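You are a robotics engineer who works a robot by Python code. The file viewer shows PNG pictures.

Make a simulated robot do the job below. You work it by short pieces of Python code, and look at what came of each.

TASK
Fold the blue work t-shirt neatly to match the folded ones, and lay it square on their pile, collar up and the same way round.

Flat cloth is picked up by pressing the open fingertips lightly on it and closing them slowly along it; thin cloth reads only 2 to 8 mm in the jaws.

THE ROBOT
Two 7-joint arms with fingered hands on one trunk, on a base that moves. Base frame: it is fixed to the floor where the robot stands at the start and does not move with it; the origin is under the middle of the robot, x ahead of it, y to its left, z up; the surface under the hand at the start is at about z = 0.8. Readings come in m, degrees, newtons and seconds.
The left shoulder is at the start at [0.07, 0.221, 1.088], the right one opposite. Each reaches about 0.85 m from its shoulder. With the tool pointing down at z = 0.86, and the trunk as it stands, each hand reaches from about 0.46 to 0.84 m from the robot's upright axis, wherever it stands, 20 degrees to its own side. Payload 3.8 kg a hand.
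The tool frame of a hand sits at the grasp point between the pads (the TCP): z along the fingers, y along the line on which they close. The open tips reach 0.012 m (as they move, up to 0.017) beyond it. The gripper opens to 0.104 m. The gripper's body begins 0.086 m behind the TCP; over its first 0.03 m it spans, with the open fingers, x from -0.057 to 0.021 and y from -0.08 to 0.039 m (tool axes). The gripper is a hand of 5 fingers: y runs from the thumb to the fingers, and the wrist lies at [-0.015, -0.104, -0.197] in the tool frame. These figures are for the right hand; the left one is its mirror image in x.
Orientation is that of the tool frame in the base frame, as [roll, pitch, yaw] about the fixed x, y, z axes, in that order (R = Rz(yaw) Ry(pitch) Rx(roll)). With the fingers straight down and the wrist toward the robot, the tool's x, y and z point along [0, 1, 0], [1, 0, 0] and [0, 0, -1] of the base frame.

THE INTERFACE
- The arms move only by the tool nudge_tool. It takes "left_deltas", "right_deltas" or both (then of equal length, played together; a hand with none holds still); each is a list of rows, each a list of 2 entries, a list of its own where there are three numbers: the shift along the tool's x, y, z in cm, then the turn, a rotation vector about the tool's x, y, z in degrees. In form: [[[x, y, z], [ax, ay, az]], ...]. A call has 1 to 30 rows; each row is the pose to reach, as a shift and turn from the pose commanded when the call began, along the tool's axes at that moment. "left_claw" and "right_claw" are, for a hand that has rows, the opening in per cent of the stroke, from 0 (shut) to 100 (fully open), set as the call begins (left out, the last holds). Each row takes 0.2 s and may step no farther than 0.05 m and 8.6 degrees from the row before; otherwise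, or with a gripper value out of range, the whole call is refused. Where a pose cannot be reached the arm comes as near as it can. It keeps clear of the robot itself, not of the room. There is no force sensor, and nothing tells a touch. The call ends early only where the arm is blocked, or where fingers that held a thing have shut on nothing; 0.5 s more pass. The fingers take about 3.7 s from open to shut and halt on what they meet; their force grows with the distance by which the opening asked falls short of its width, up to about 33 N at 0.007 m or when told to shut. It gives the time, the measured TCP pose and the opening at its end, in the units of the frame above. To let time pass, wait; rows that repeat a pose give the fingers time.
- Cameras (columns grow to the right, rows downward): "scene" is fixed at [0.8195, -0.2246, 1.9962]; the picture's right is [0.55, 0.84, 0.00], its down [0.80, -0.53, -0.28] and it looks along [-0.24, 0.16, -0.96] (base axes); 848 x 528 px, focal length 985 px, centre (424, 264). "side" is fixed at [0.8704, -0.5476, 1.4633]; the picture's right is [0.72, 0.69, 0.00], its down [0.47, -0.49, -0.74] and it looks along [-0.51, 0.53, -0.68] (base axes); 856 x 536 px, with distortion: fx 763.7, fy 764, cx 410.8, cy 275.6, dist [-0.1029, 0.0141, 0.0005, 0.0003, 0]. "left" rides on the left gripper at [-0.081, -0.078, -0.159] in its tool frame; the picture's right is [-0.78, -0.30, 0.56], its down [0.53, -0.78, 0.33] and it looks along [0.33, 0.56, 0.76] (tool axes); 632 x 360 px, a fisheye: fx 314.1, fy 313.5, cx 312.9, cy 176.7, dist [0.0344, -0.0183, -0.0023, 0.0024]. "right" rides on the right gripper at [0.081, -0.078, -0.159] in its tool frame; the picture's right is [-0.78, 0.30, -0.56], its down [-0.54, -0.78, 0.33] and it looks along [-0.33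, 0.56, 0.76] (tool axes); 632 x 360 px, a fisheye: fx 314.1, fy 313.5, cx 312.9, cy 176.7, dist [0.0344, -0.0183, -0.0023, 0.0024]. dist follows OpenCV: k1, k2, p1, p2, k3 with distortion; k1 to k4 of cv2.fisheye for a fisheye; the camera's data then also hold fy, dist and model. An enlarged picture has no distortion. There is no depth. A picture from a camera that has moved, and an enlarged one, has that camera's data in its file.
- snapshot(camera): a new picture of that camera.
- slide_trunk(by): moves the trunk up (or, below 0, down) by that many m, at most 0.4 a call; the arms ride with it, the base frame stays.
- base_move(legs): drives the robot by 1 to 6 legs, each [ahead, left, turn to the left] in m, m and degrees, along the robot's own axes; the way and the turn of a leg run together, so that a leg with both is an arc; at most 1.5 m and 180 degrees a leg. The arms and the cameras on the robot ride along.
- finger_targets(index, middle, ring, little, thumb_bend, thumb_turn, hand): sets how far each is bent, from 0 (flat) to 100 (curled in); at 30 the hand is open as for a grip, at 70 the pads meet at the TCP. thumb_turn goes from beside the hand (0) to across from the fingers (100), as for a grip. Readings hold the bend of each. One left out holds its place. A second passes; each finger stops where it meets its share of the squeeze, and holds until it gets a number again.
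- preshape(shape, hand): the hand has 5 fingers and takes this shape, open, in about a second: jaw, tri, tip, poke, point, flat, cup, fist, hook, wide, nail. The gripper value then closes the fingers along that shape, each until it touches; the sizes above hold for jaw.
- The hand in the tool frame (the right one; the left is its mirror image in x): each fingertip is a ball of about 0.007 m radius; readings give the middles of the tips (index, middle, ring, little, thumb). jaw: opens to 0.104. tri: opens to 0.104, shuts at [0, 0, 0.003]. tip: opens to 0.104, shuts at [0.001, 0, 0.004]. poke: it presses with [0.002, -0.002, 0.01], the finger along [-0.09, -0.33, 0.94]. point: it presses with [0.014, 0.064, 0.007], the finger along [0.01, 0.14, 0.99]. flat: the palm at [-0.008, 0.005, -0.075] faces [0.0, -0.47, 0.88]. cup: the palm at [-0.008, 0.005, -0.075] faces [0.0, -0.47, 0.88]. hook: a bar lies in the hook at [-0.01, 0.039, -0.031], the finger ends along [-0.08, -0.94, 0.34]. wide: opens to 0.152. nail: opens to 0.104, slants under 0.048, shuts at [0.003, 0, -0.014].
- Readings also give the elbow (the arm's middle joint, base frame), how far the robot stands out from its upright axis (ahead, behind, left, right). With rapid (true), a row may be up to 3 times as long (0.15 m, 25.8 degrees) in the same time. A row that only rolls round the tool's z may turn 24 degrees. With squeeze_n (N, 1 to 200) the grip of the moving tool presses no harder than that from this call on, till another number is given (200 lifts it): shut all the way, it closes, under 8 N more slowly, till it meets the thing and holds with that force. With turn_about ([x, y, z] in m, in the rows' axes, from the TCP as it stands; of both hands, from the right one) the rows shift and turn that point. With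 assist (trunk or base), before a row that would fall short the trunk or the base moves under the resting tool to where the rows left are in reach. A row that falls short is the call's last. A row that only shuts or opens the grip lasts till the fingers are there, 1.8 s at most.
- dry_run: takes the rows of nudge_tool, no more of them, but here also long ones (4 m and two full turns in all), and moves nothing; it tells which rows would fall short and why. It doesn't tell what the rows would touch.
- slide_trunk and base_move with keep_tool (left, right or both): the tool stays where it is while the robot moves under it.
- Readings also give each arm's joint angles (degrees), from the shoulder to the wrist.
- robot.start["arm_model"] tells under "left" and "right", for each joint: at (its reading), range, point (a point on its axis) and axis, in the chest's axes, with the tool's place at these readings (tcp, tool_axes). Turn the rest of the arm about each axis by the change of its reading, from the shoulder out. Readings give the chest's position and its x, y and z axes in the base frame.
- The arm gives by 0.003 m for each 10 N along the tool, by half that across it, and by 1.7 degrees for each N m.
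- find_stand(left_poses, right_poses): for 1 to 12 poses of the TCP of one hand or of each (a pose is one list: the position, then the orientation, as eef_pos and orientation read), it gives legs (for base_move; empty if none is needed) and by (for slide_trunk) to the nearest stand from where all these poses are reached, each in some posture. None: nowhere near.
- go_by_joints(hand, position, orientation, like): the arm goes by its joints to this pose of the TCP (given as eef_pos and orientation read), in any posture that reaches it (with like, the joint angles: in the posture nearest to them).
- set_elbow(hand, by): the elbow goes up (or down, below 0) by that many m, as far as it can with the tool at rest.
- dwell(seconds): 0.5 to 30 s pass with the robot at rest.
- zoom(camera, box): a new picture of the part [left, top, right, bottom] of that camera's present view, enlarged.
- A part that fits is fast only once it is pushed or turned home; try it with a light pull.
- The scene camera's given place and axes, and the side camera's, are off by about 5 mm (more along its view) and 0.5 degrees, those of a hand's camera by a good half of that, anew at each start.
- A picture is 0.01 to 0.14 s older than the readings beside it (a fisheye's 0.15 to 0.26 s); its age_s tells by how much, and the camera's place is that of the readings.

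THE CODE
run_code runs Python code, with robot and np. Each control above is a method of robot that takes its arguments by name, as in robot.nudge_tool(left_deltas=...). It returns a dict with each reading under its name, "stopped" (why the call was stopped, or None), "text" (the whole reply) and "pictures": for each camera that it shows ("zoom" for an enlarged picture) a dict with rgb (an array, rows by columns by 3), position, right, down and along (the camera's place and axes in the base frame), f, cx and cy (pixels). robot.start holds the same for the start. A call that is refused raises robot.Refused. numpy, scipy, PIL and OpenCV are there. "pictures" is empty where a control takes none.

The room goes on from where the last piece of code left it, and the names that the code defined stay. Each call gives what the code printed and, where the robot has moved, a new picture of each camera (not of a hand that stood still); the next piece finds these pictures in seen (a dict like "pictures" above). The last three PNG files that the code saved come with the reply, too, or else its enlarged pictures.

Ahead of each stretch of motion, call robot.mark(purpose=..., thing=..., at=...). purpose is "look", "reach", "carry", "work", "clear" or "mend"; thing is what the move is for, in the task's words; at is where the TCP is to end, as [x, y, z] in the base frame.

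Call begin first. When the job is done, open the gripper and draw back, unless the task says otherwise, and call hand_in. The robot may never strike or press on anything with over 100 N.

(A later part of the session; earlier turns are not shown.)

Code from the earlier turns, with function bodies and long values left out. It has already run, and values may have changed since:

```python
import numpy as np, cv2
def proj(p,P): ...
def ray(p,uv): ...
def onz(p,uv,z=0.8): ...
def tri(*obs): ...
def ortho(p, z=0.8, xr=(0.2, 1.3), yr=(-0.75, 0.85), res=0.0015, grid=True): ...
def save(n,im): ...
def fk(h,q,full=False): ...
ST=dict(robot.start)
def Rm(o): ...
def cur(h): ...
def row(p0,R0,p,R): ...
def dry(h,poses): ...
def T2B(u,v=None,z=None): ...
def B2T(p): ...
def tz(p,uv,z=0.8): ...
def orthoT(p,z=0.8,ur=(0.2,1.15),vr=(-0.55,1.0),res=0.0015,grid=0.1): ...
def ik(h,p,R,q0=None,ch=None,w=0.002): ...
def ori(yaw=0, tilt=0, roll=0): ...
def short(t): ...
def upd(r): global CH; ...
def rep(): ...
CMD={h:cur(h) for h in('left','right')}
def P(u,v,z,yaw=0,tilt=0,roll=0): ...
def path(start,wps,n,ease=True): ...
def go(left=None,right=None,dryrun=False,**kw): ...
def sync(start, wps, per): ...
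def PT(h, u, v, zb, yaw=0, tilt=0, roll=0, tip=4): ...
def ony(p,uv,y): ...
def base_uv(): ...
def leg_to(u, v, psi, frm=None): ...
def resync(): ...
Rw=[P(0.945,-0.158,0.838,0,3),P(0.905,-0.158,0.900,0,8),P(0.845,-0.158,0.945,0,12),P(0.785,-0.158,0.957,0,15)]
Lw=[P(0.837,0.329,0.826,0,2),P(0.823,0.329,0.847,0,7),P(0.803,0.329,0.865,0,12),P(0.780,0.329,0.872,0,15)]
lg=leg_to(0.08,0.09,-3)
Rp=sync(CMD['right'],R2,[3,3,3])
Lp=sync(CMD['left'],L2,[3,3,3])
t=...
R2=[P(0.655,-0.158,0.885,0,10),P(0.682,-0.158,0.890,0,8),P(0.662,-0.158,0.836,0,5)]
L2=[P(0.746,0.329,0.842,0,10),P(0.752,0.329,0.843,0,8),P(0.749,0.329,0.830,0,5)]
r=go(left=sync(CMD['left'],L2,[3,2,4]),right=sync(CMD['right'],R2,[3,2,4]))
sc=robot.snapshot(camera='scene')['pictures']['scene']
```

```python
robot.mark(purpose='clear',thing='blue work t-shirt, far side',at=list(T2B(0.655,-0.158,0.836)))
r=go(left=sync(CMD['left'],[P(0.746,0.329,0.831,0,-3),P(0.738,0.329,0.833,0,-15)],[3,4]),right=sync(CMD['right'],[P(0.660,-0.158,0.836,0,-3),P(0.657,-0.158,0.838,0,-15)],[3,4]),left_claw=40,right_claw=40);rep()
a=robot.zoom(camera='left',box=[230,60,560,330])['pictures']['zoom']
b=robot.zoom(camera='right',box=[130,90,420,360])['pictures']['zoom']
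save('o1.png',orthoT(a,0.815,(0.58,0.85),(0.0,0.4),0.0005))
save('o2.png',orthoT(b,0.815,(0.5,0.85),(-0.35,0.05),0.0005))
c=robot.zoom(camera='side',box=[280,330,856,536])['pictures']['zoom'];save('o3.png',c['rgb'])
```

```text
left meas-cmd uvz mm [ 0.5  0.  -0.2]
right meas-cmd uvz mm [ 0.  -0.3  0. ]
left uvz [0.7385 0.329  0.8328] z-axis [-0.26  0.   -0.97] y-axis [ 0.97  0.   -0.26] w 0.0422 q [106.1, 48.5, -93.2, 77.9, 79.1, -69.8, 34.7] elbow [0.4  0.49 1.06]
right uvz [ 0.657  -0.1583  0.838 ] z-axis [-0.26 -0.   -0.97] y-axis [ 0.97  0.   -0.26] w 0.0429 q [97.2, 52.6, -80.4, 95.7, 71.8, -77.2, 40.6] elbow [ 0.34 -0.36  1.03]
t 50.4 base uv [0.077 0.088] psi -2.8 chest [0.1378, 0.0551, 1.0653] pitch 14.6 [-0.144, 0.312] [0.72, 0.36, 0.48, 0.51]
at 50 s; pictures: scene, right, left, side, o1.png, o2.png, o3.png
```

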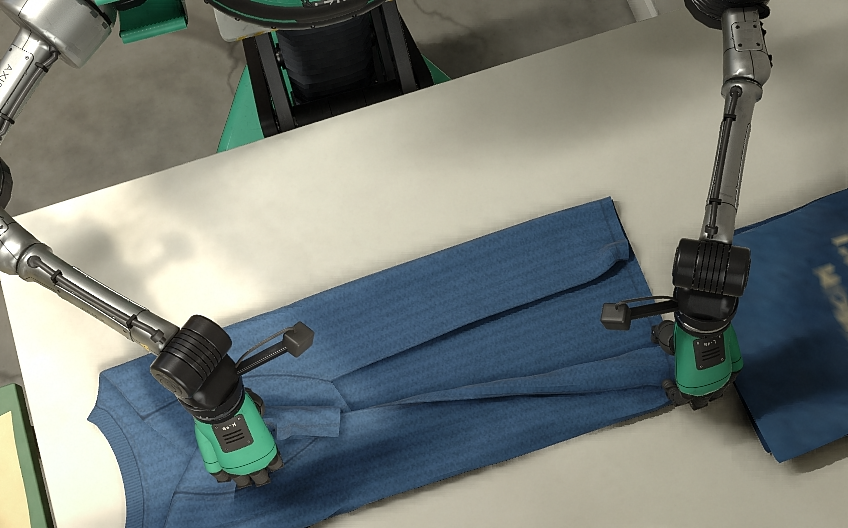

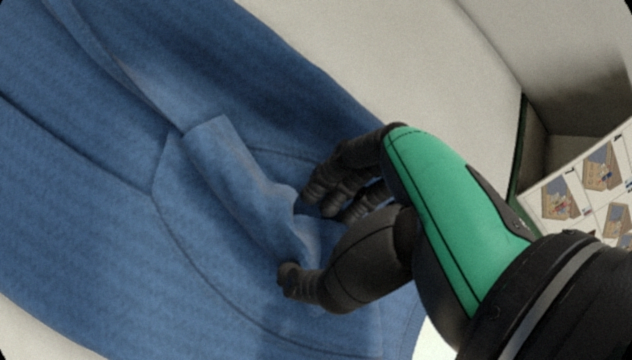

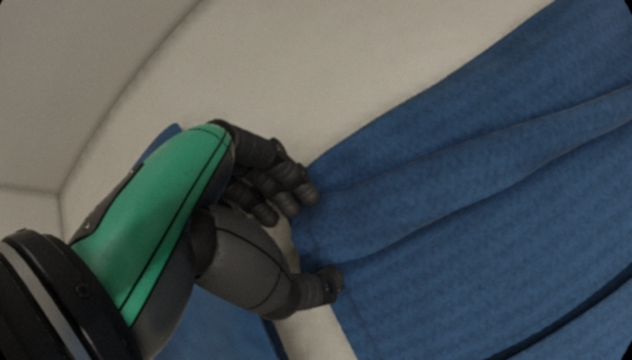

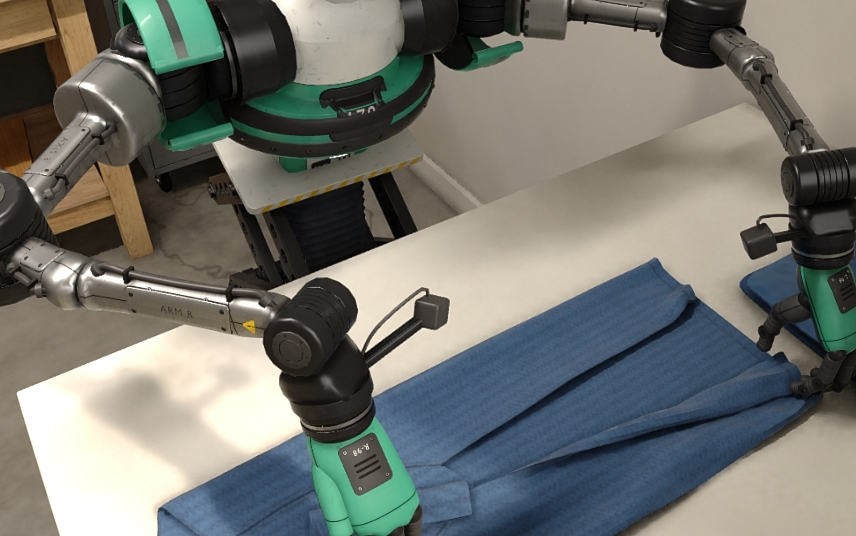

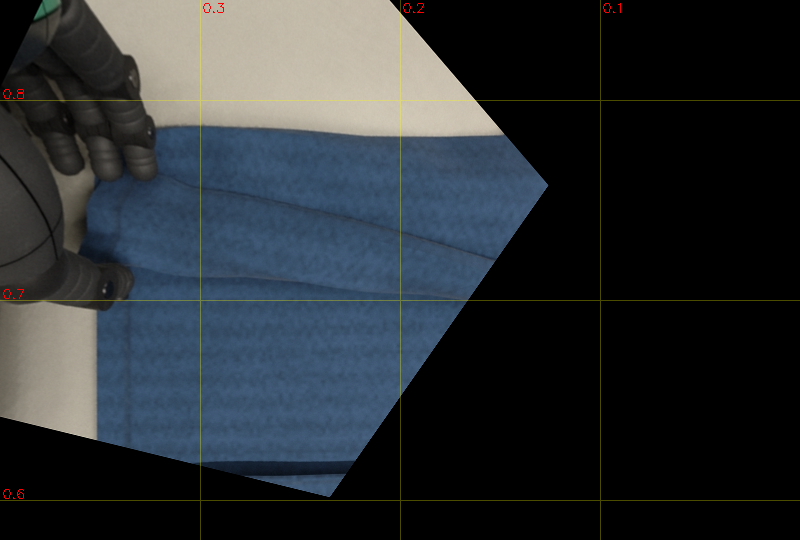

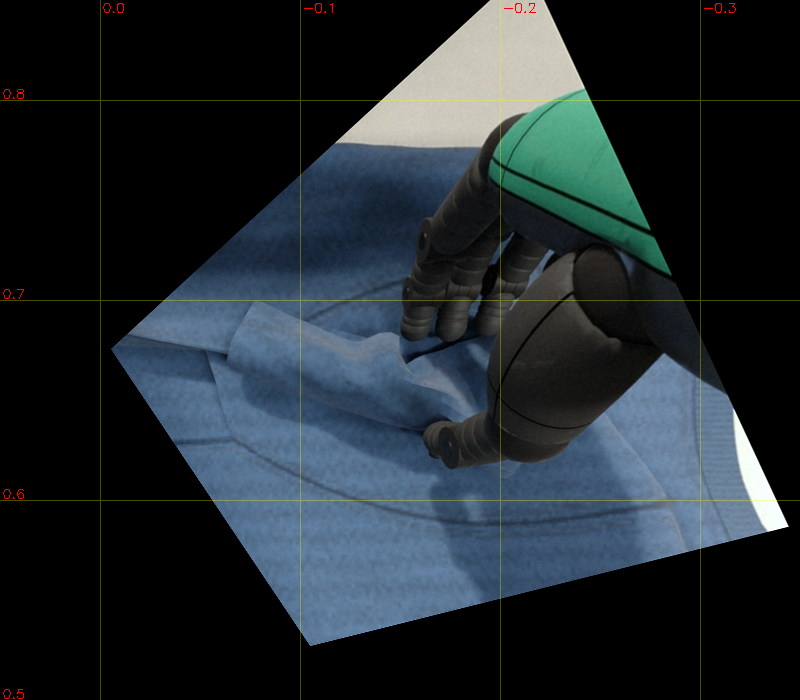

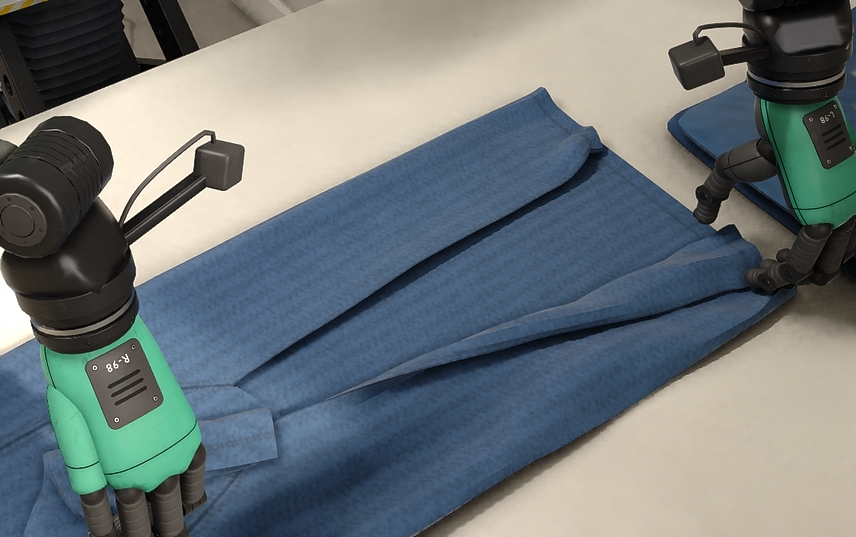

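```python
def PT(h,u,v,zb,yaw=0,tilt=0,roll=0,tip=4,off=0.0):
    R=ori(yaw,tilt,roll);t=np.array(ST[h+'_fingertips'][tip])
    return (T2B(u,v,zb+0.007-off)-R@t,R)
for h in('left','right'):
    p,R=cur(h);print(h,[B2T(p+R@np.array(t)).round(4).tolist() for t in ST[h+'_fingertips']])
Lw=[PT('left',0.758,0.316,0.8115,0,-15,0,0),PT('left',0.722,0.308,0.810,0,-15,0,0),PT('left',0.686,0.290,0.8095,0,-15,0,0),PT('left',0.680,0.20,0.8095,0,-15,0,0),PT('left',0.674,0.08,0.810,0,-15,0,0),PT('left',0.668,0.07,0.865,0,-12,0,0)]
Rw=[PT('right',0.682,-0.148,0.8135,0,-15,0,0),PT('right',0.640,-0.144,0.8125,0,-15,0,0),PT('right',0.595,-0.146,0.8125,0,-15,0,0),PT('right',0.555,-0.152,0.813,0,-15,0,0),PT('right',0.548,-0.165,0.850,0,-14,0,0),PT('right',0.548,-0.170,0.880,0,-12,0,0)]
per=[2,4,4,4,5,3]
Lp=sync(CMD['left'],Lw,per);Rp=sync(CMD['right'],Rw,per)
t=go(left=Lp,right=Rp,dryrun=True);print(t)
if 'every row' in t:
    robot.mark(purpose='work',thing='blue work t-shirt, smooth the far flap',at=list(Lp[-1][0]))
    r=go(left=Lp,right=Rp);rep()
    sc=robot.snapshot(camera='scene')['pictures']['scene']
    save('o1.png',orthoT(sc,0.808,(0.4,0.95),(-0.45,0.6),0.001))
    c=robot.zoom(camera='side',box=[280,330,856,536])['pictures']['zoom'];save('o3.png',c['rgb'])
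```

```text
left [[0.7646, 0.3237, 0.8219], [0.7645, 0.3403, 0.8214], [0.7662, 0.3561, 0.8255], [0.7706, 0.3721, 0.8372], [0.7096, 0.3282, 0.837]]
right [[0.683, -0.1519, 0.8267], [0.6826, -0.169, 0.8266], [0.6843, -0.1857, 0.8302], [0.6896, -0.1999, 0.8415], [0.6275, -0.1583, 0.8424]]
every row is in reach
left meas-cmd uvz mm [-0.1 -0.1 -0.2]
right meas-cmd uvz mm [-0.3 -0.2  0. ]
left uvz [0.6413 0.0753 0.8813] z-axis [-0.21  0.   -0.98] y-axis [ 0.98  0.   -0.21] w 0.0418 q [112.2, 25.5, -92.3, 94.2, 73.1, -83.1, 73.0] elbow [0.45 0.39 1.09]
right uvz [ 0.5211 -0.1765  0.897 ] z-axis [-0.21 -0.   -0.98] y-axis [ 0.98  0.   -0.21] w 0.0431 q [99.3, 76.9, -73.6, 128.9, 77.4, -83.1, 48.9] elbow [ 0.23 -0.42  1.05]
t 55.3 base uv [0.077 0.088] psi -2.8 chest [0.1378, 0.0551, 1.0646] pitch 14.6 [-0.144, 0.312] [0.63, 0.36, 0.38, 0.57]
at 55 s; pictures: scene, right, left, side, o1.png, o3.png
```

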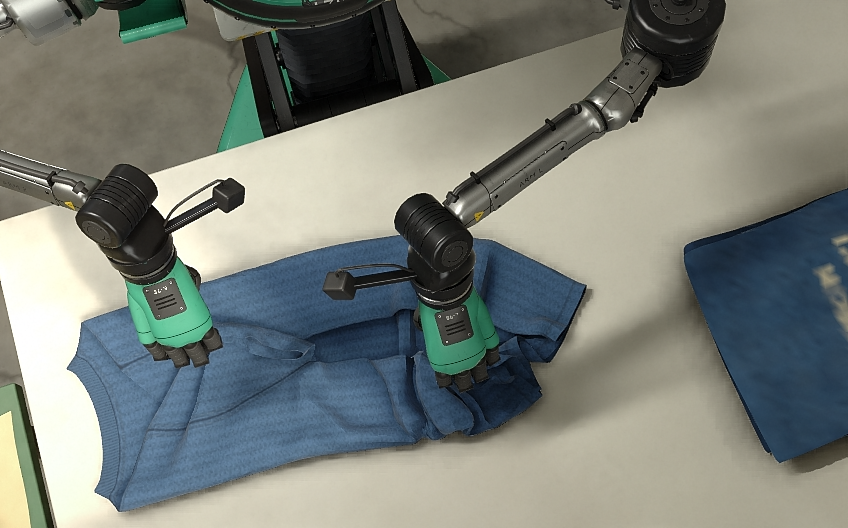

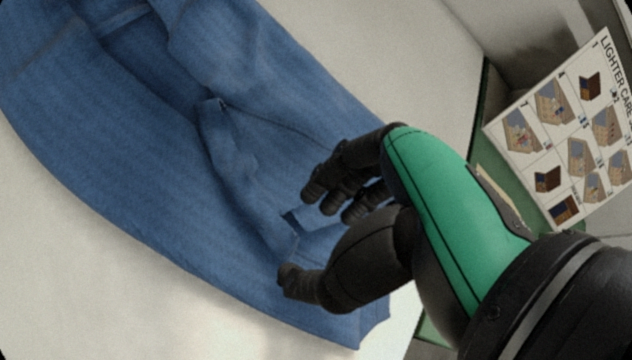

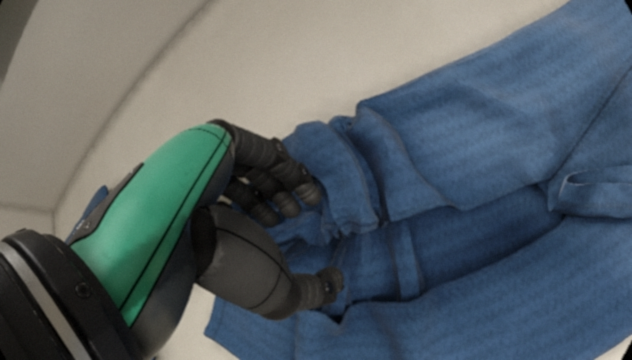

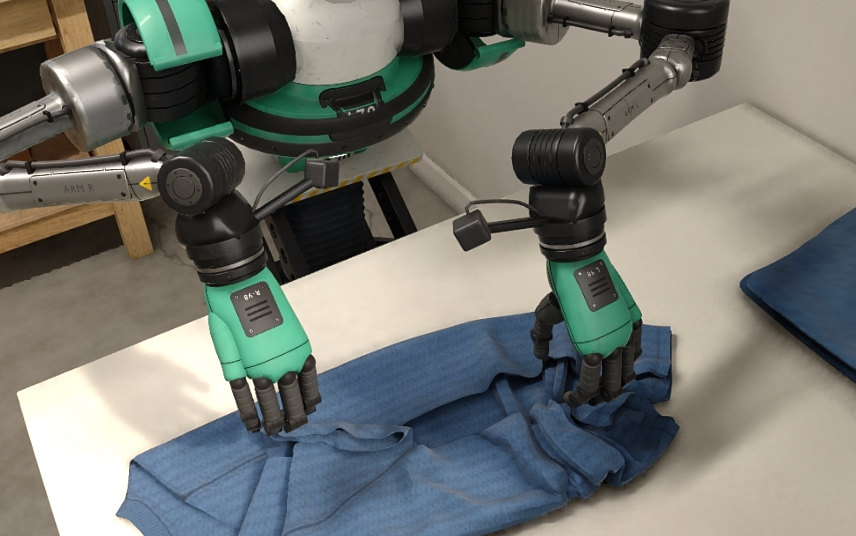

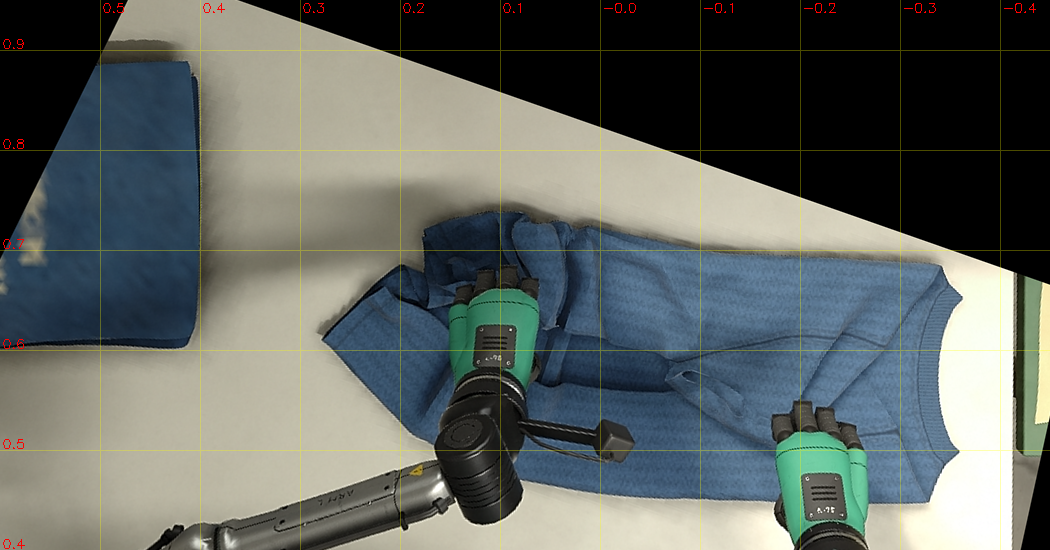

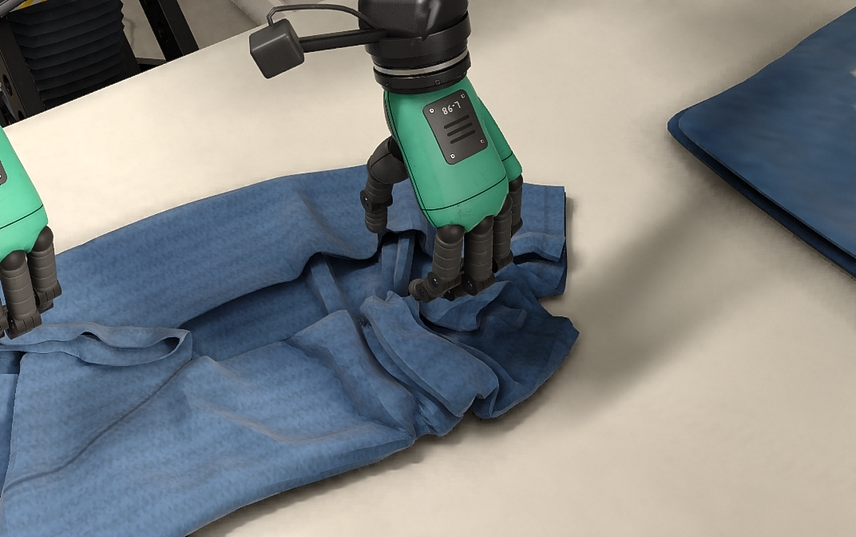

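```python
a=robot.zoom(camera='scene',box=[380,240,620,460])['pictures']['zoom'];zs=a
b=robot.zoom(camera='side',box=[490,300,710,510])['pictures']['zoom'];zd=b
c=robot.zoom(camera='left',box=[170,90,470,360])['pictures']['zoom'];zl=c
```

```text
at 55 s; pictures: 134_zoom.png, 135_zoom.png, 136_zoom.png
```

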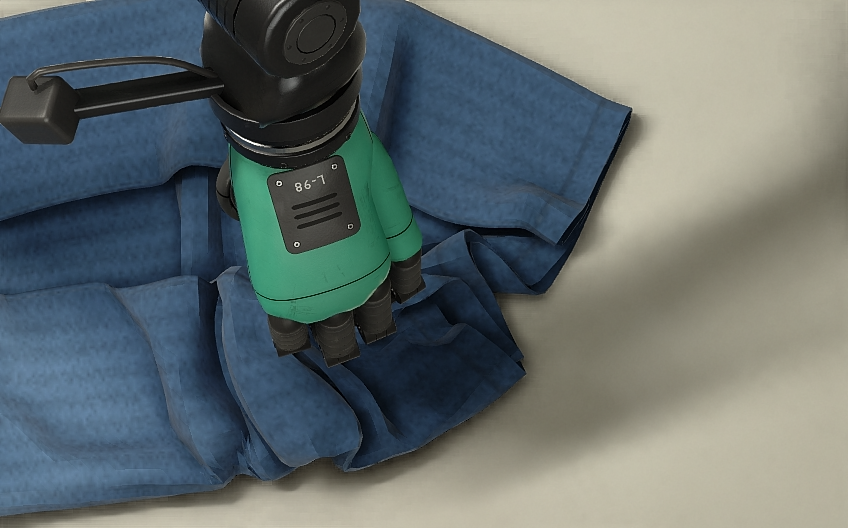

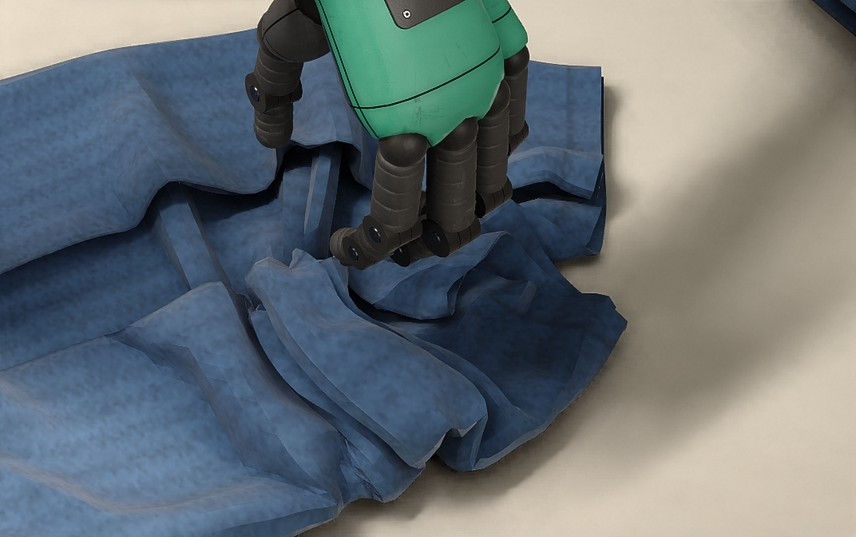

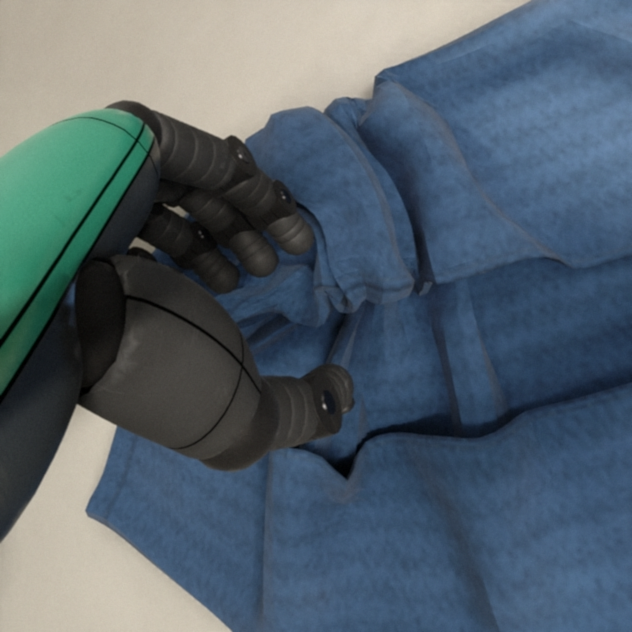

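```python
BIAS=np.array([0.0036,0.0005,0.013])
def tri2(a,pa,b,pb):
    x,e=tri((a,pa),(b,pb));return (B2T(x)+BIAS).round(3),round(e[0],4)
for n,pa,pb in [('far corner',(525,372),(627,322)),('near corner',(632,108),(602,68)),('hem mid',(543,293),(603,254)),('flap corner',(560,243),(597,200)),('pleat far',(345,470),(478,470)),('pleat top',(222,272),(262,260))]:
    print(n,tri2(zs,pa,zd,pb))
b=robot.zoom(camera='right',box=[130,40,420,360])['pictures']['zoom'];save('o1.png',b['rgb'])
c=robot.zoom(camera='scene',box=[50,290,400,528])['pictures']['zoom'];save('o2.png',c['rgb'])
d=robot.zoom(camera='side',box=[100,370,480,536])['pictures']['zoom'];save('o3.png',d['rgb'])
```

```text
far corner (array([0.726, 0.18 , 0.812]), 0.0027)
near corner (array([0.615, 0.284, 0.81 ]), 0.0027)
hem mid (array([0.691, 0.205, 0.802]), 0.0034)
flap corner (array([0.67 , 0.222, 0.807]), 0.0033)
pleat far (array([0.743, 0.077, 0.809]), 0.0035)
pleat top (array([0.634, 0.051, 0.843]), 0.0041)
at 55 s; pictures: o1.png, o2.png, o3.png
```

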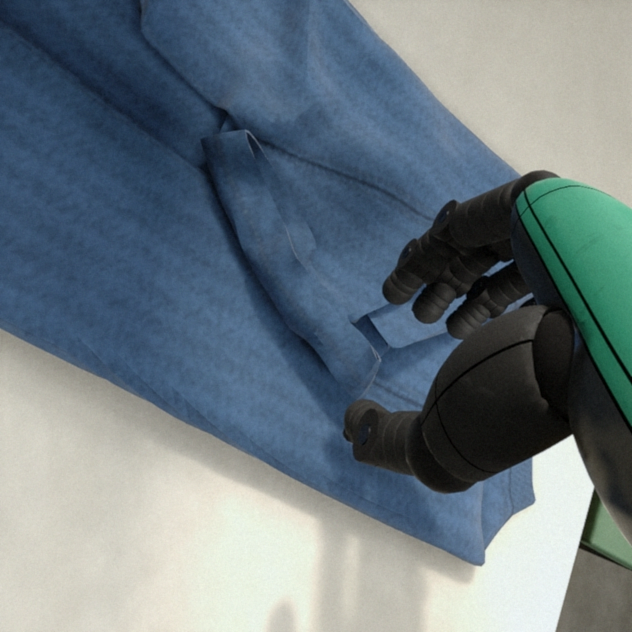

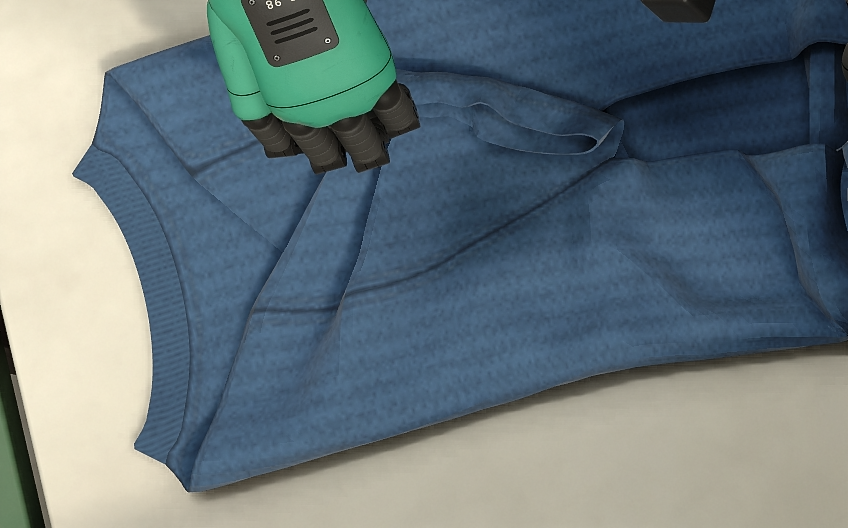

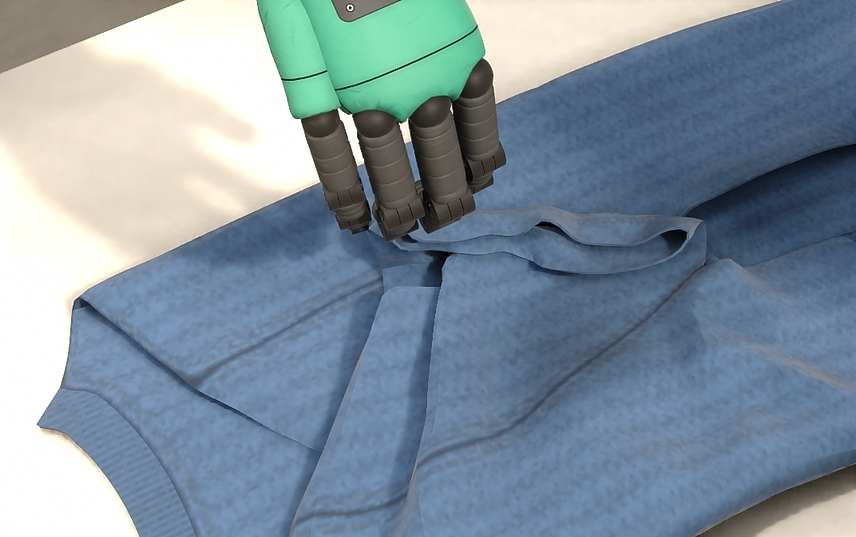

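```python
Lp=sync(CMD['left'],[P(0.690,0.140,0.872,-20,-3),P(0.708,0.160,0.840,-30,0),P(0.708,0.160,0.8155,-30,0)],[5,3,3])
Rp=sync(CMD['right'],[P(0.625,-0.115,0.880,22,-3),P(0.655,-0.095,0.845,30,0),P(0.655,-0.095,0.8175,30,0)],[5,3,3])
t=go(left=Lp+[P(0.712,0.25,0.8155,-30,0),P(0.714,0.335,0.8155,-30,0)],right=Rp+[Rp[-1]]*2,dryrun=True);print(t)
if 'every row' in t:
    robot.mark(purpose='mend',thing='blue work t-shirt, bunched hem end',at=list(Lp[-1][0]))
    r=go(left=Lp,right=Rp,left_claw=5);rep()
    zl=robot.zoom(camera='left',box=[200,120,440,360])['pictures']['zoom']
    zd=robot.zoom(camera='side',box=[490,300,750,510])['pictures']['zoom']
```

```text
every row is in reach
left meas-cmd uvz mm [-0.3  0.4  1.3]
right meas-cmd uvz mm [-0.6  0.4  1.4]
left uvz [0.7077 0.1604 0.8168] z-axis [ 0. -0. -1.] y-axis [ 0.87 -0.5   0.  ] w 0.0041 q [101.3, 43.6, -92.7, 94.8, 68.8, -52.3, 31.7] elbow [0.41 0.47 1.04]
right uvz [ 0.6544 -0.0946  0.8189] z-axis [ 0.  0. -1.] y-axis [0.87 0.5  0.  ] w 0.0431 q [90.2, 56.0, -79.2, 104.7, 71.0, -55.3, 18.4] elbow [ 0.32 -0.37  1.01]
t 57.9 base uv [0.077 0.088] psi -2.8 chest [0.1371, 0.0553, 1.0658] pitch 14.5 [-0.144, 0.312] [0.68, 0.36, 0.47, 0.52]
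at 58 s; pictures: scene, right, left, side, 142_zoom.png, 143_zoom.png
```

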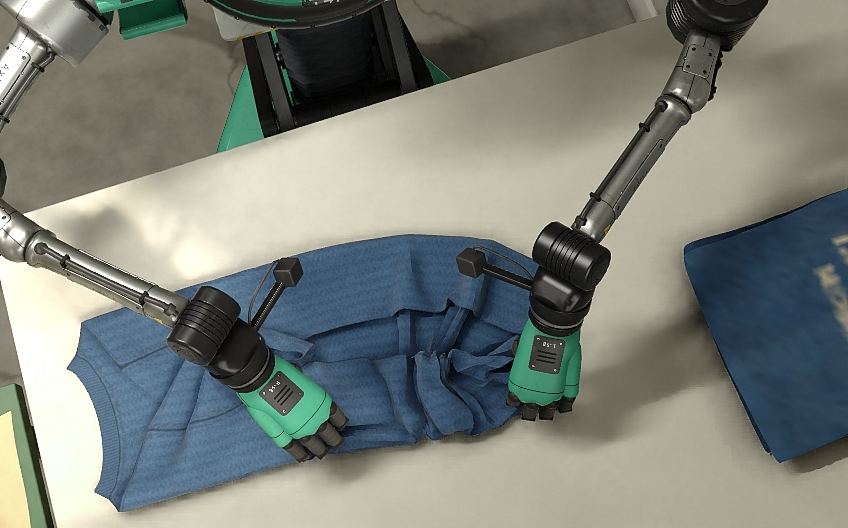

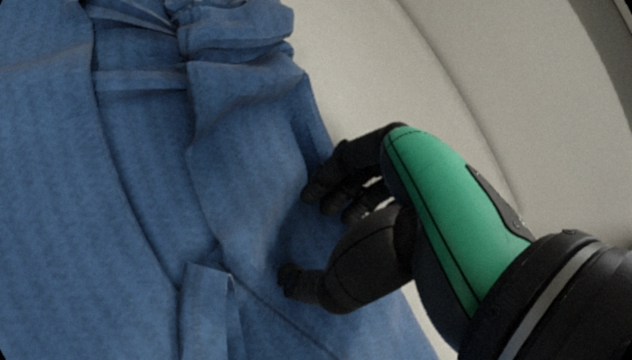

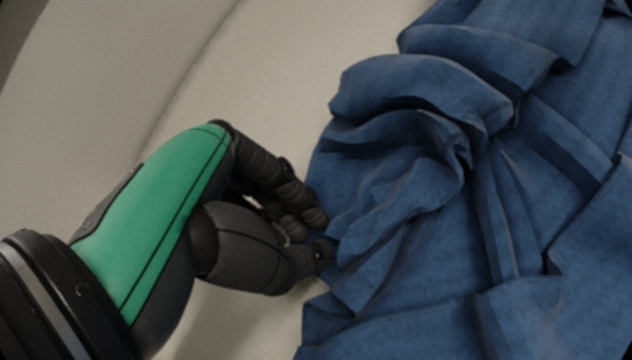

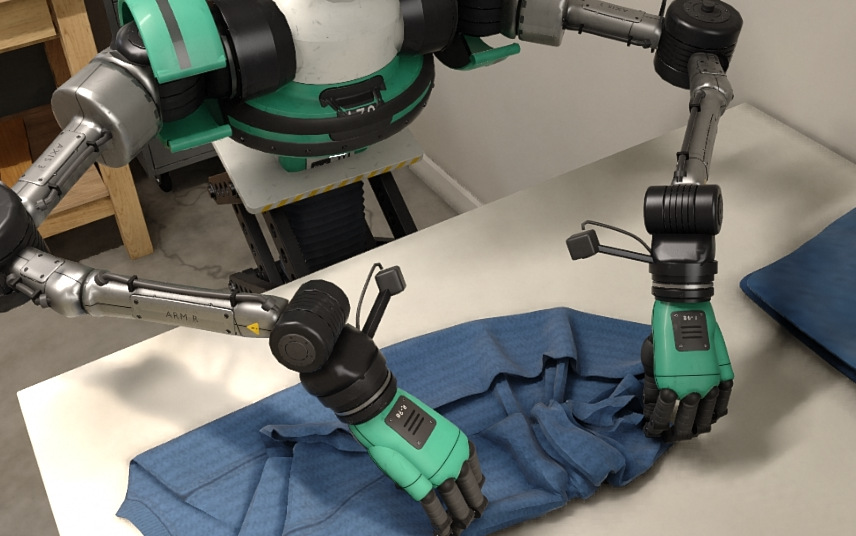

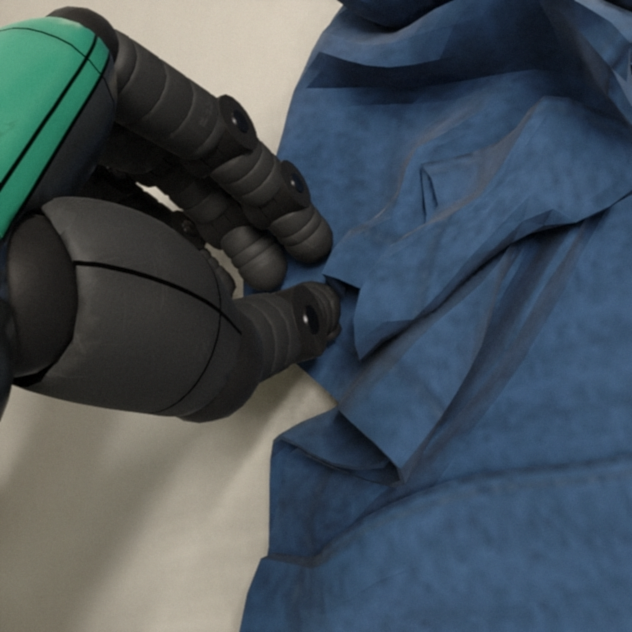

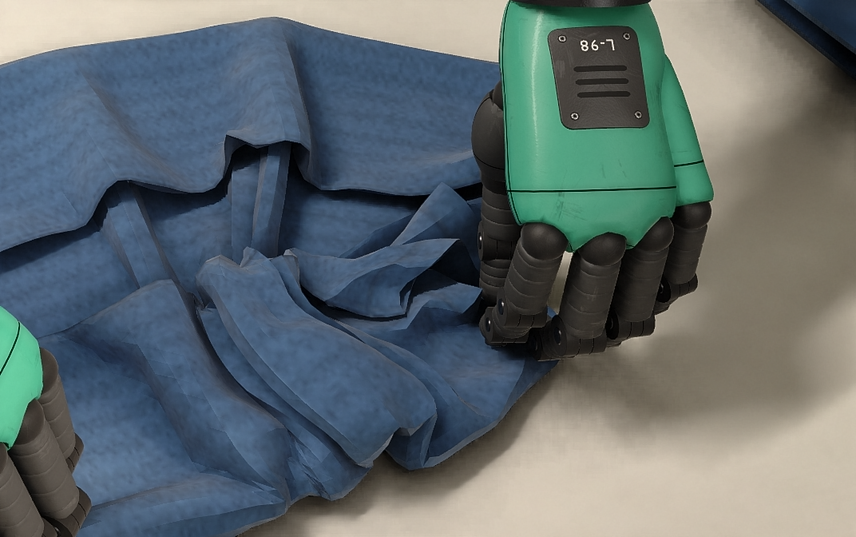

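```python
Lp=sync(CMD['left'],[P(0.708,0.165,0.8142,-30,0),P(0.712,0.25,0.8142,-25,0),P(0.716,0.322,0.8142,-20,0)],[1,5,5])
Rp=[P(0.655,-0.095,0.8162,30,0)]*len(Lp)
robot.mark(purpose='mend',thing='blue work t-shirt, bunched hem end',at=list(Lp[-1][0]))
r=go(left=Lp,right=Rp);rep()
sc=robot.snapshot(camera='scene')['pictures']['scene']
save('o1.png',orthoT(sc,0.808,(0.35,0.95),(-0.45,0.6),0.001))
zd=robot.zoom(camera='side',box=[440,260,800,520])['pictures']['zoom'];save('o2.png',zd['rgb'])
```

```text
left meas-cmd uvz mm [-0.4 -0.9  0.7]
right meas-cmd uvz mm [-0.5  0.6  1.9]
left uvz [0.7156 0.3211 0.8149] z-axis [ 0. -0. -1.] y-axis [ 0.94 -0.35  0.  ] w 0.0061 q [101.2, 62.5, -92.6, 96.1, 75.1, -49.1, 21.7] elbow [0.34 0.54 1.04]
right uvz [ 0.6545 -0.0944  0.8181] z-axis [ 0.  0. -1.] y-axis [0.87 0.5  0.  ] w 0.031 q [90.2, 56.0, -79.1, 104.7, 71.0, -55.4, 18.4] elbow [ 0.32 -0.37  1.01]
t 60.6 base uv [0.077 0.088] psi -2.8 chest [0.1373, 0.0553, 1.0649] pitch 14.6 [-0.144, 0.312] [0.68, 0.36, 0.53, 0.52]
at 61 s; pictures: scene, right, left, side, o1.png, o2.png
```

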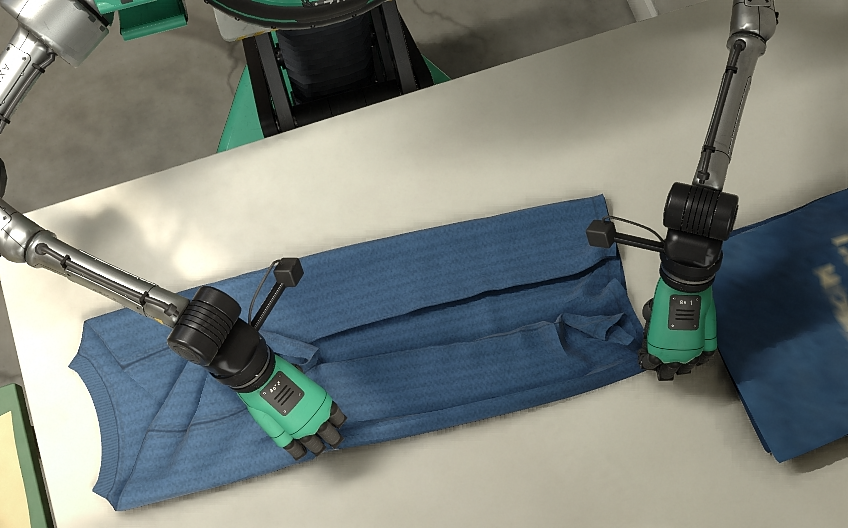

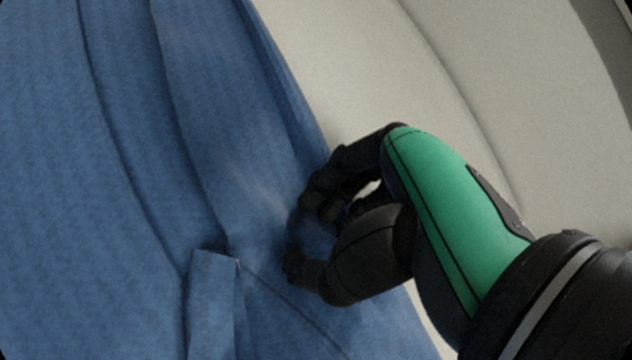

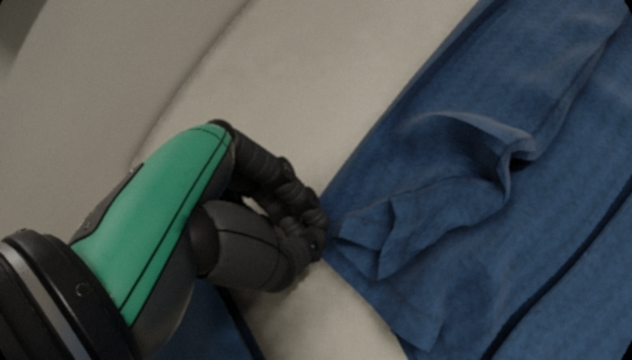

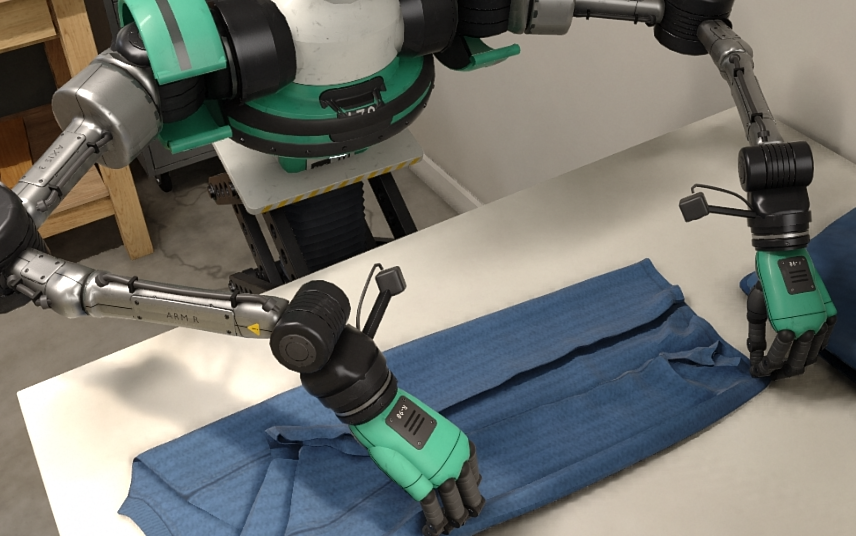

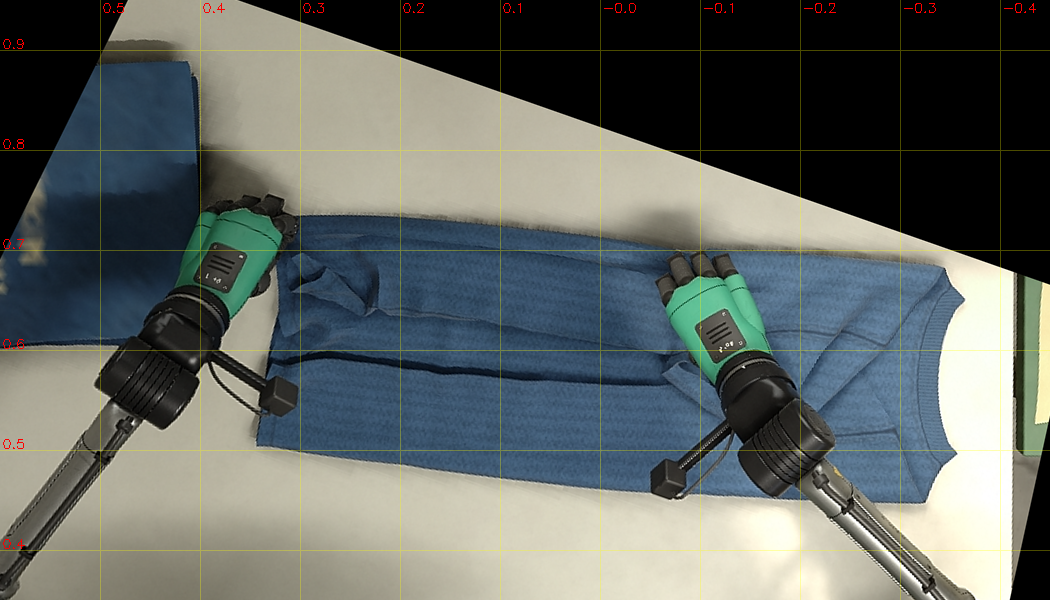

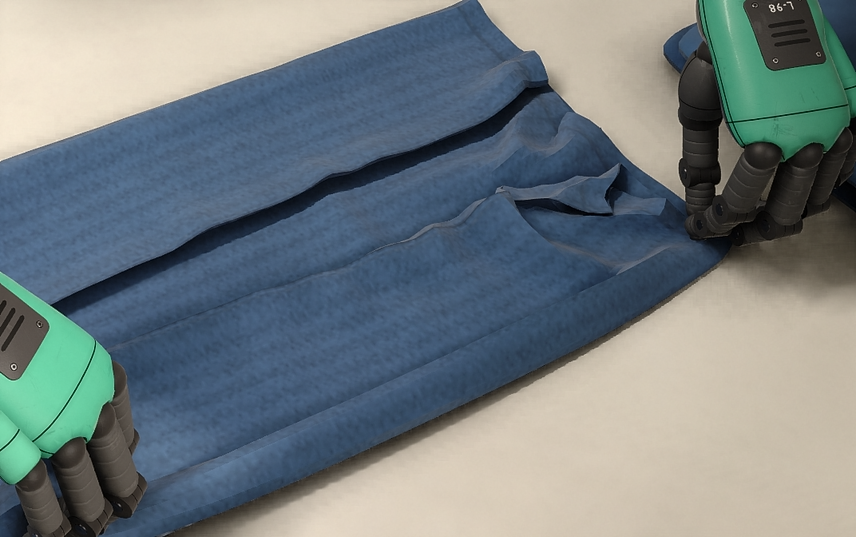

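```python
Lp=sync(CMD['left'],[P(0.714,0.321,0.845,-20,0),P(0.690,0.315,0.890,-15,0)],[3,4])
Rp=sync(CMD['right'],[P(0.655,-0.097,0.850,28,0),P(0.575,-0.150,0.895,0,0)],[3,4])
t=go(left=Lp,right=Rp,dryrun=True);print(t)
robot.mark(purpose='mend',thing='blue work t-shirt, far flap corner and cuff',at=list(Lp[-1][0]))
r=go(left=Lp,right=Rp,left_claw=35,right_claw=35);rep()
zs=robot.zoom(camera='scene',box=[500,270,700,420])['pictures']['zoom']
zd=robot.zoom(camera='side',box=[630,280,800,420])['pictures']['zoom']
zl=robot.zoom(camera='left',box=[240,120,440,320])['pictures']['zoom']
```

```text
every row is in reach
left meas-cmd uvz mm [-0.7 -0.3  0.7]
right meas-cmd uvz mm [-1.2 -0.3  0.5]
left uvz [0.6893 0.3147 0.8907] z-axis [-0. -0. -1.] y-axis [ 0.97 -0.26  0.  ] w 0.0342 q [109.1, 65.7, -90.4, 104.3, 75.0, -60.4, 30.8] elbow [0.33 0.55 1.07]
right uvz [ 0.5738 -0.1503  0.8955] z-axis [ 0. -0. -1.] y-axis [ 1. -0.  0.] w 0.0351 q [96.4, 71.4, -74.6, 128.2, 62.6, -75.9, 55.7] elbow [ 0.25 -0.41  1.05]
t 62.8 base uv [0.077 0.088] psi -2.8 chest [0.1365, 0.0552, 1.0664] pitch 14.5 [-0.144, 0.312] [0.66, 0.36, 0.54, 0.56]
at 63 s; pictures: scene, right, left, side, 151_zoom.png, 152_zoom.png, 153_zoom.png
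```

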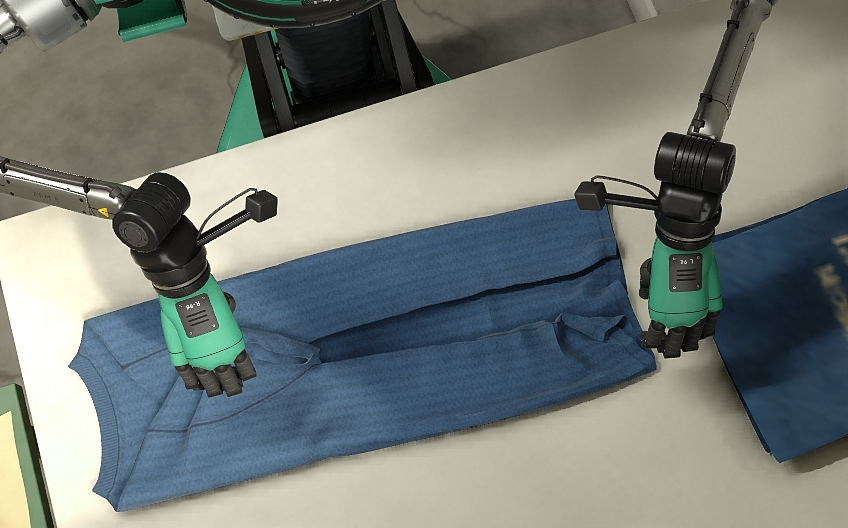

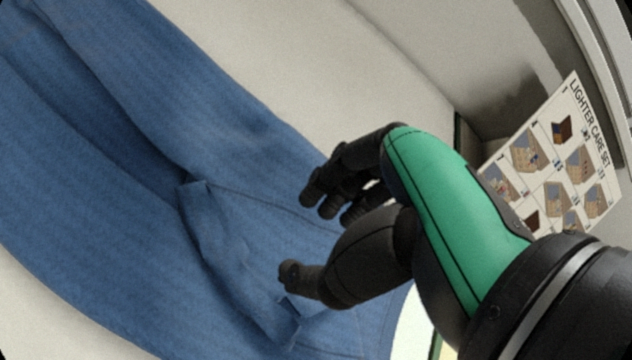

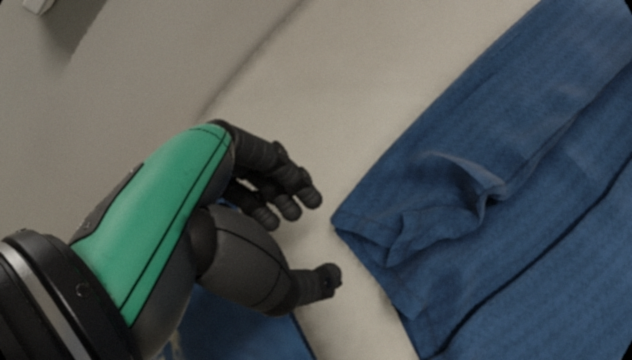

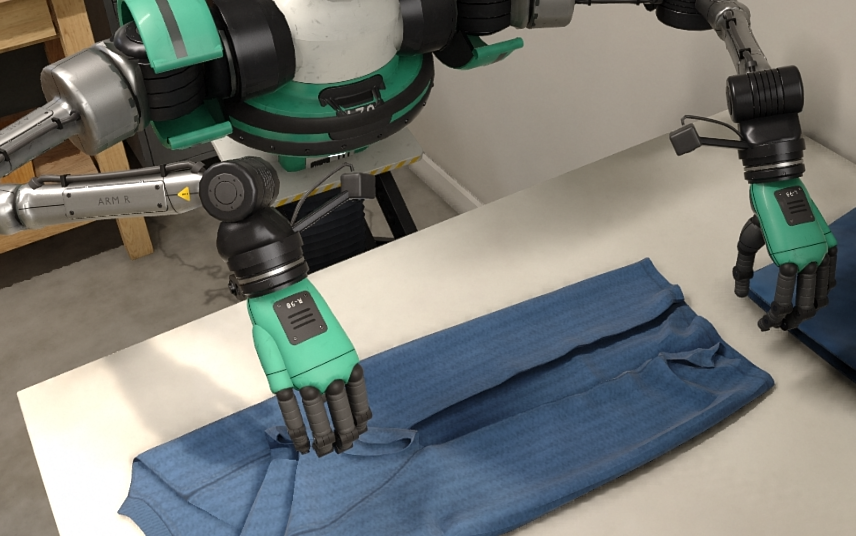

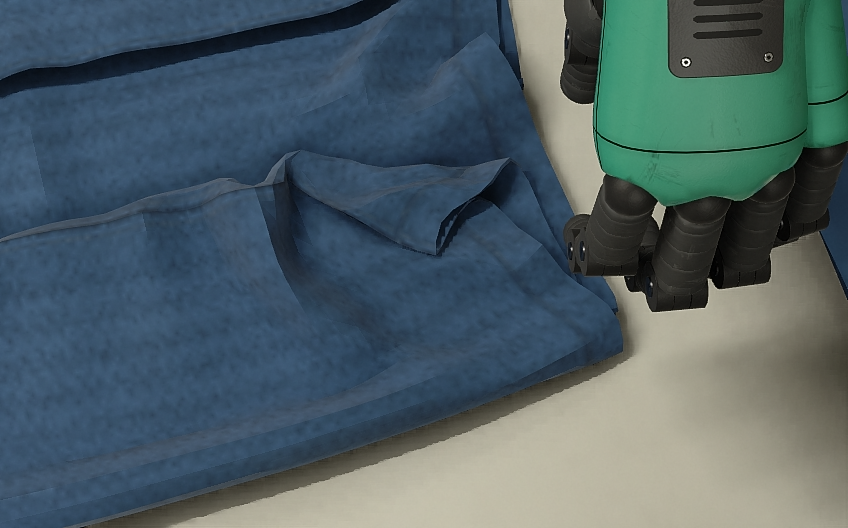

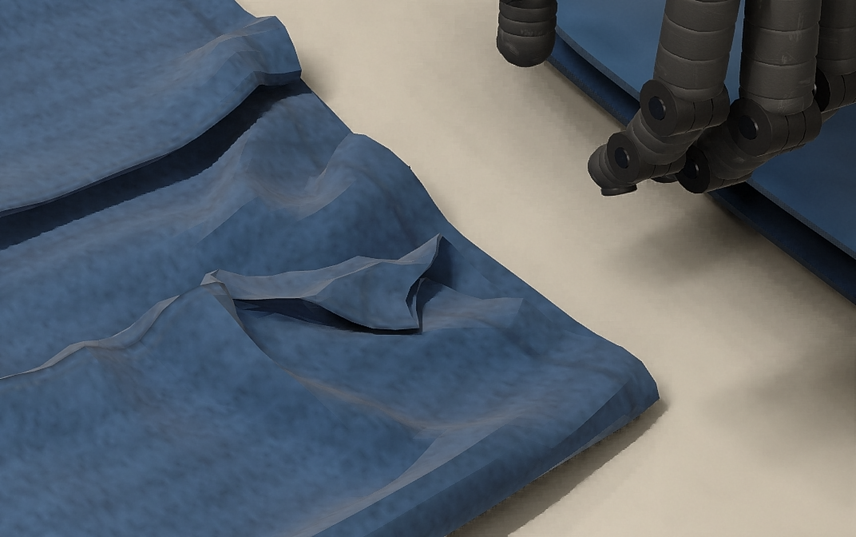

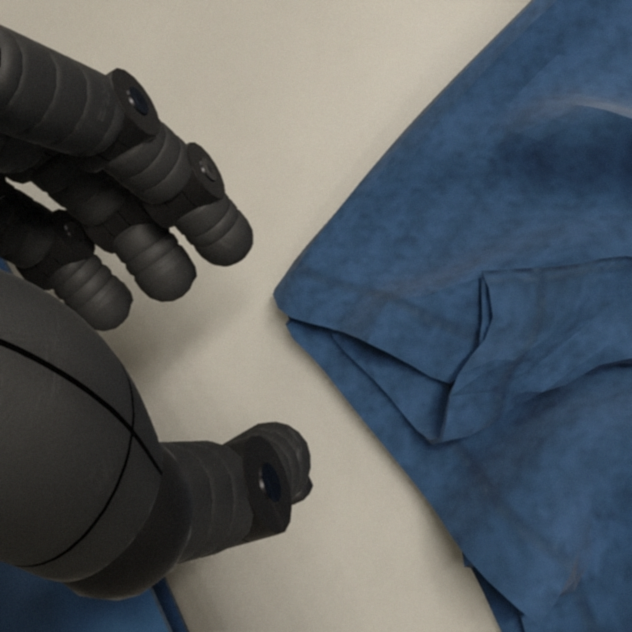

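```python
print('tip',tri2(zs,(438,255),zd,(421,332)),B2T(tri((zl,(484,272)),(zd,(421,332)))[0]).round(3),B2T(tri((zl,(484,272)),(zs,(438,255)))[0]).round(3))
print('bend',tri2(zs,(510,158),zd,(441,235)),B2T(tri((zl,(440,442)),(zd,(441,235)))[0]).round(3),B2T(tri((zl,(440,442)),(zs,(510,158)))[0]).round(3))
print('knot',tri2(zs,(297,151),zd,(213,272)))
print('far corner',tri2(zs,(622,350),zd,(660,398)),tz(zl,(276,300),0.808))
for z in (0.815,0.82,0.825,0.83): print(z,tz(zl,(484,272),z),tz(zl,(440,442),z))
zr=robot.zoom(camera='right',box=[160,150,380,360])['pictures']['zoom']
zd2=robot.zoom(camera='side',box=[240,390,460,520])['pictures']['zoom']
zs2=robot.zoom(camera='scene',box=[150,300,350,430])['pictures']['zoom']
```

```text
tip (array([0.691, 0.275, 0.814]), 0.0027) [0.694 0.271 0.808] [0.688 0.27  0.824]
bend (array([0.667, 0.313, 0.812]), 0.0026) [0.669 0.312 0.804] [0.664 0.307 0.823]
knot (array([0.638, 0.243, 0.81 ]), 0.0022)
far corner (array([0.742, 0.326, 0.802]), 0.0027) [0.737 0.326 0.808]
0.815 [0.693 0.272 0.815] [0.667 0.311 0.815]
0.82 [0.691 0.271 0.82 ] [0.666 0.31  0.82 ]
0.825 [0.688 0.271 0.825] [0.664 0.309 0.825]
0.83 [0.686 0.271 0.83 ] [0.663 0.308 0.83 ]
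at 63 s; pictures: 155_zoom.png, 156_zoom.png, 157_zoom.png
```

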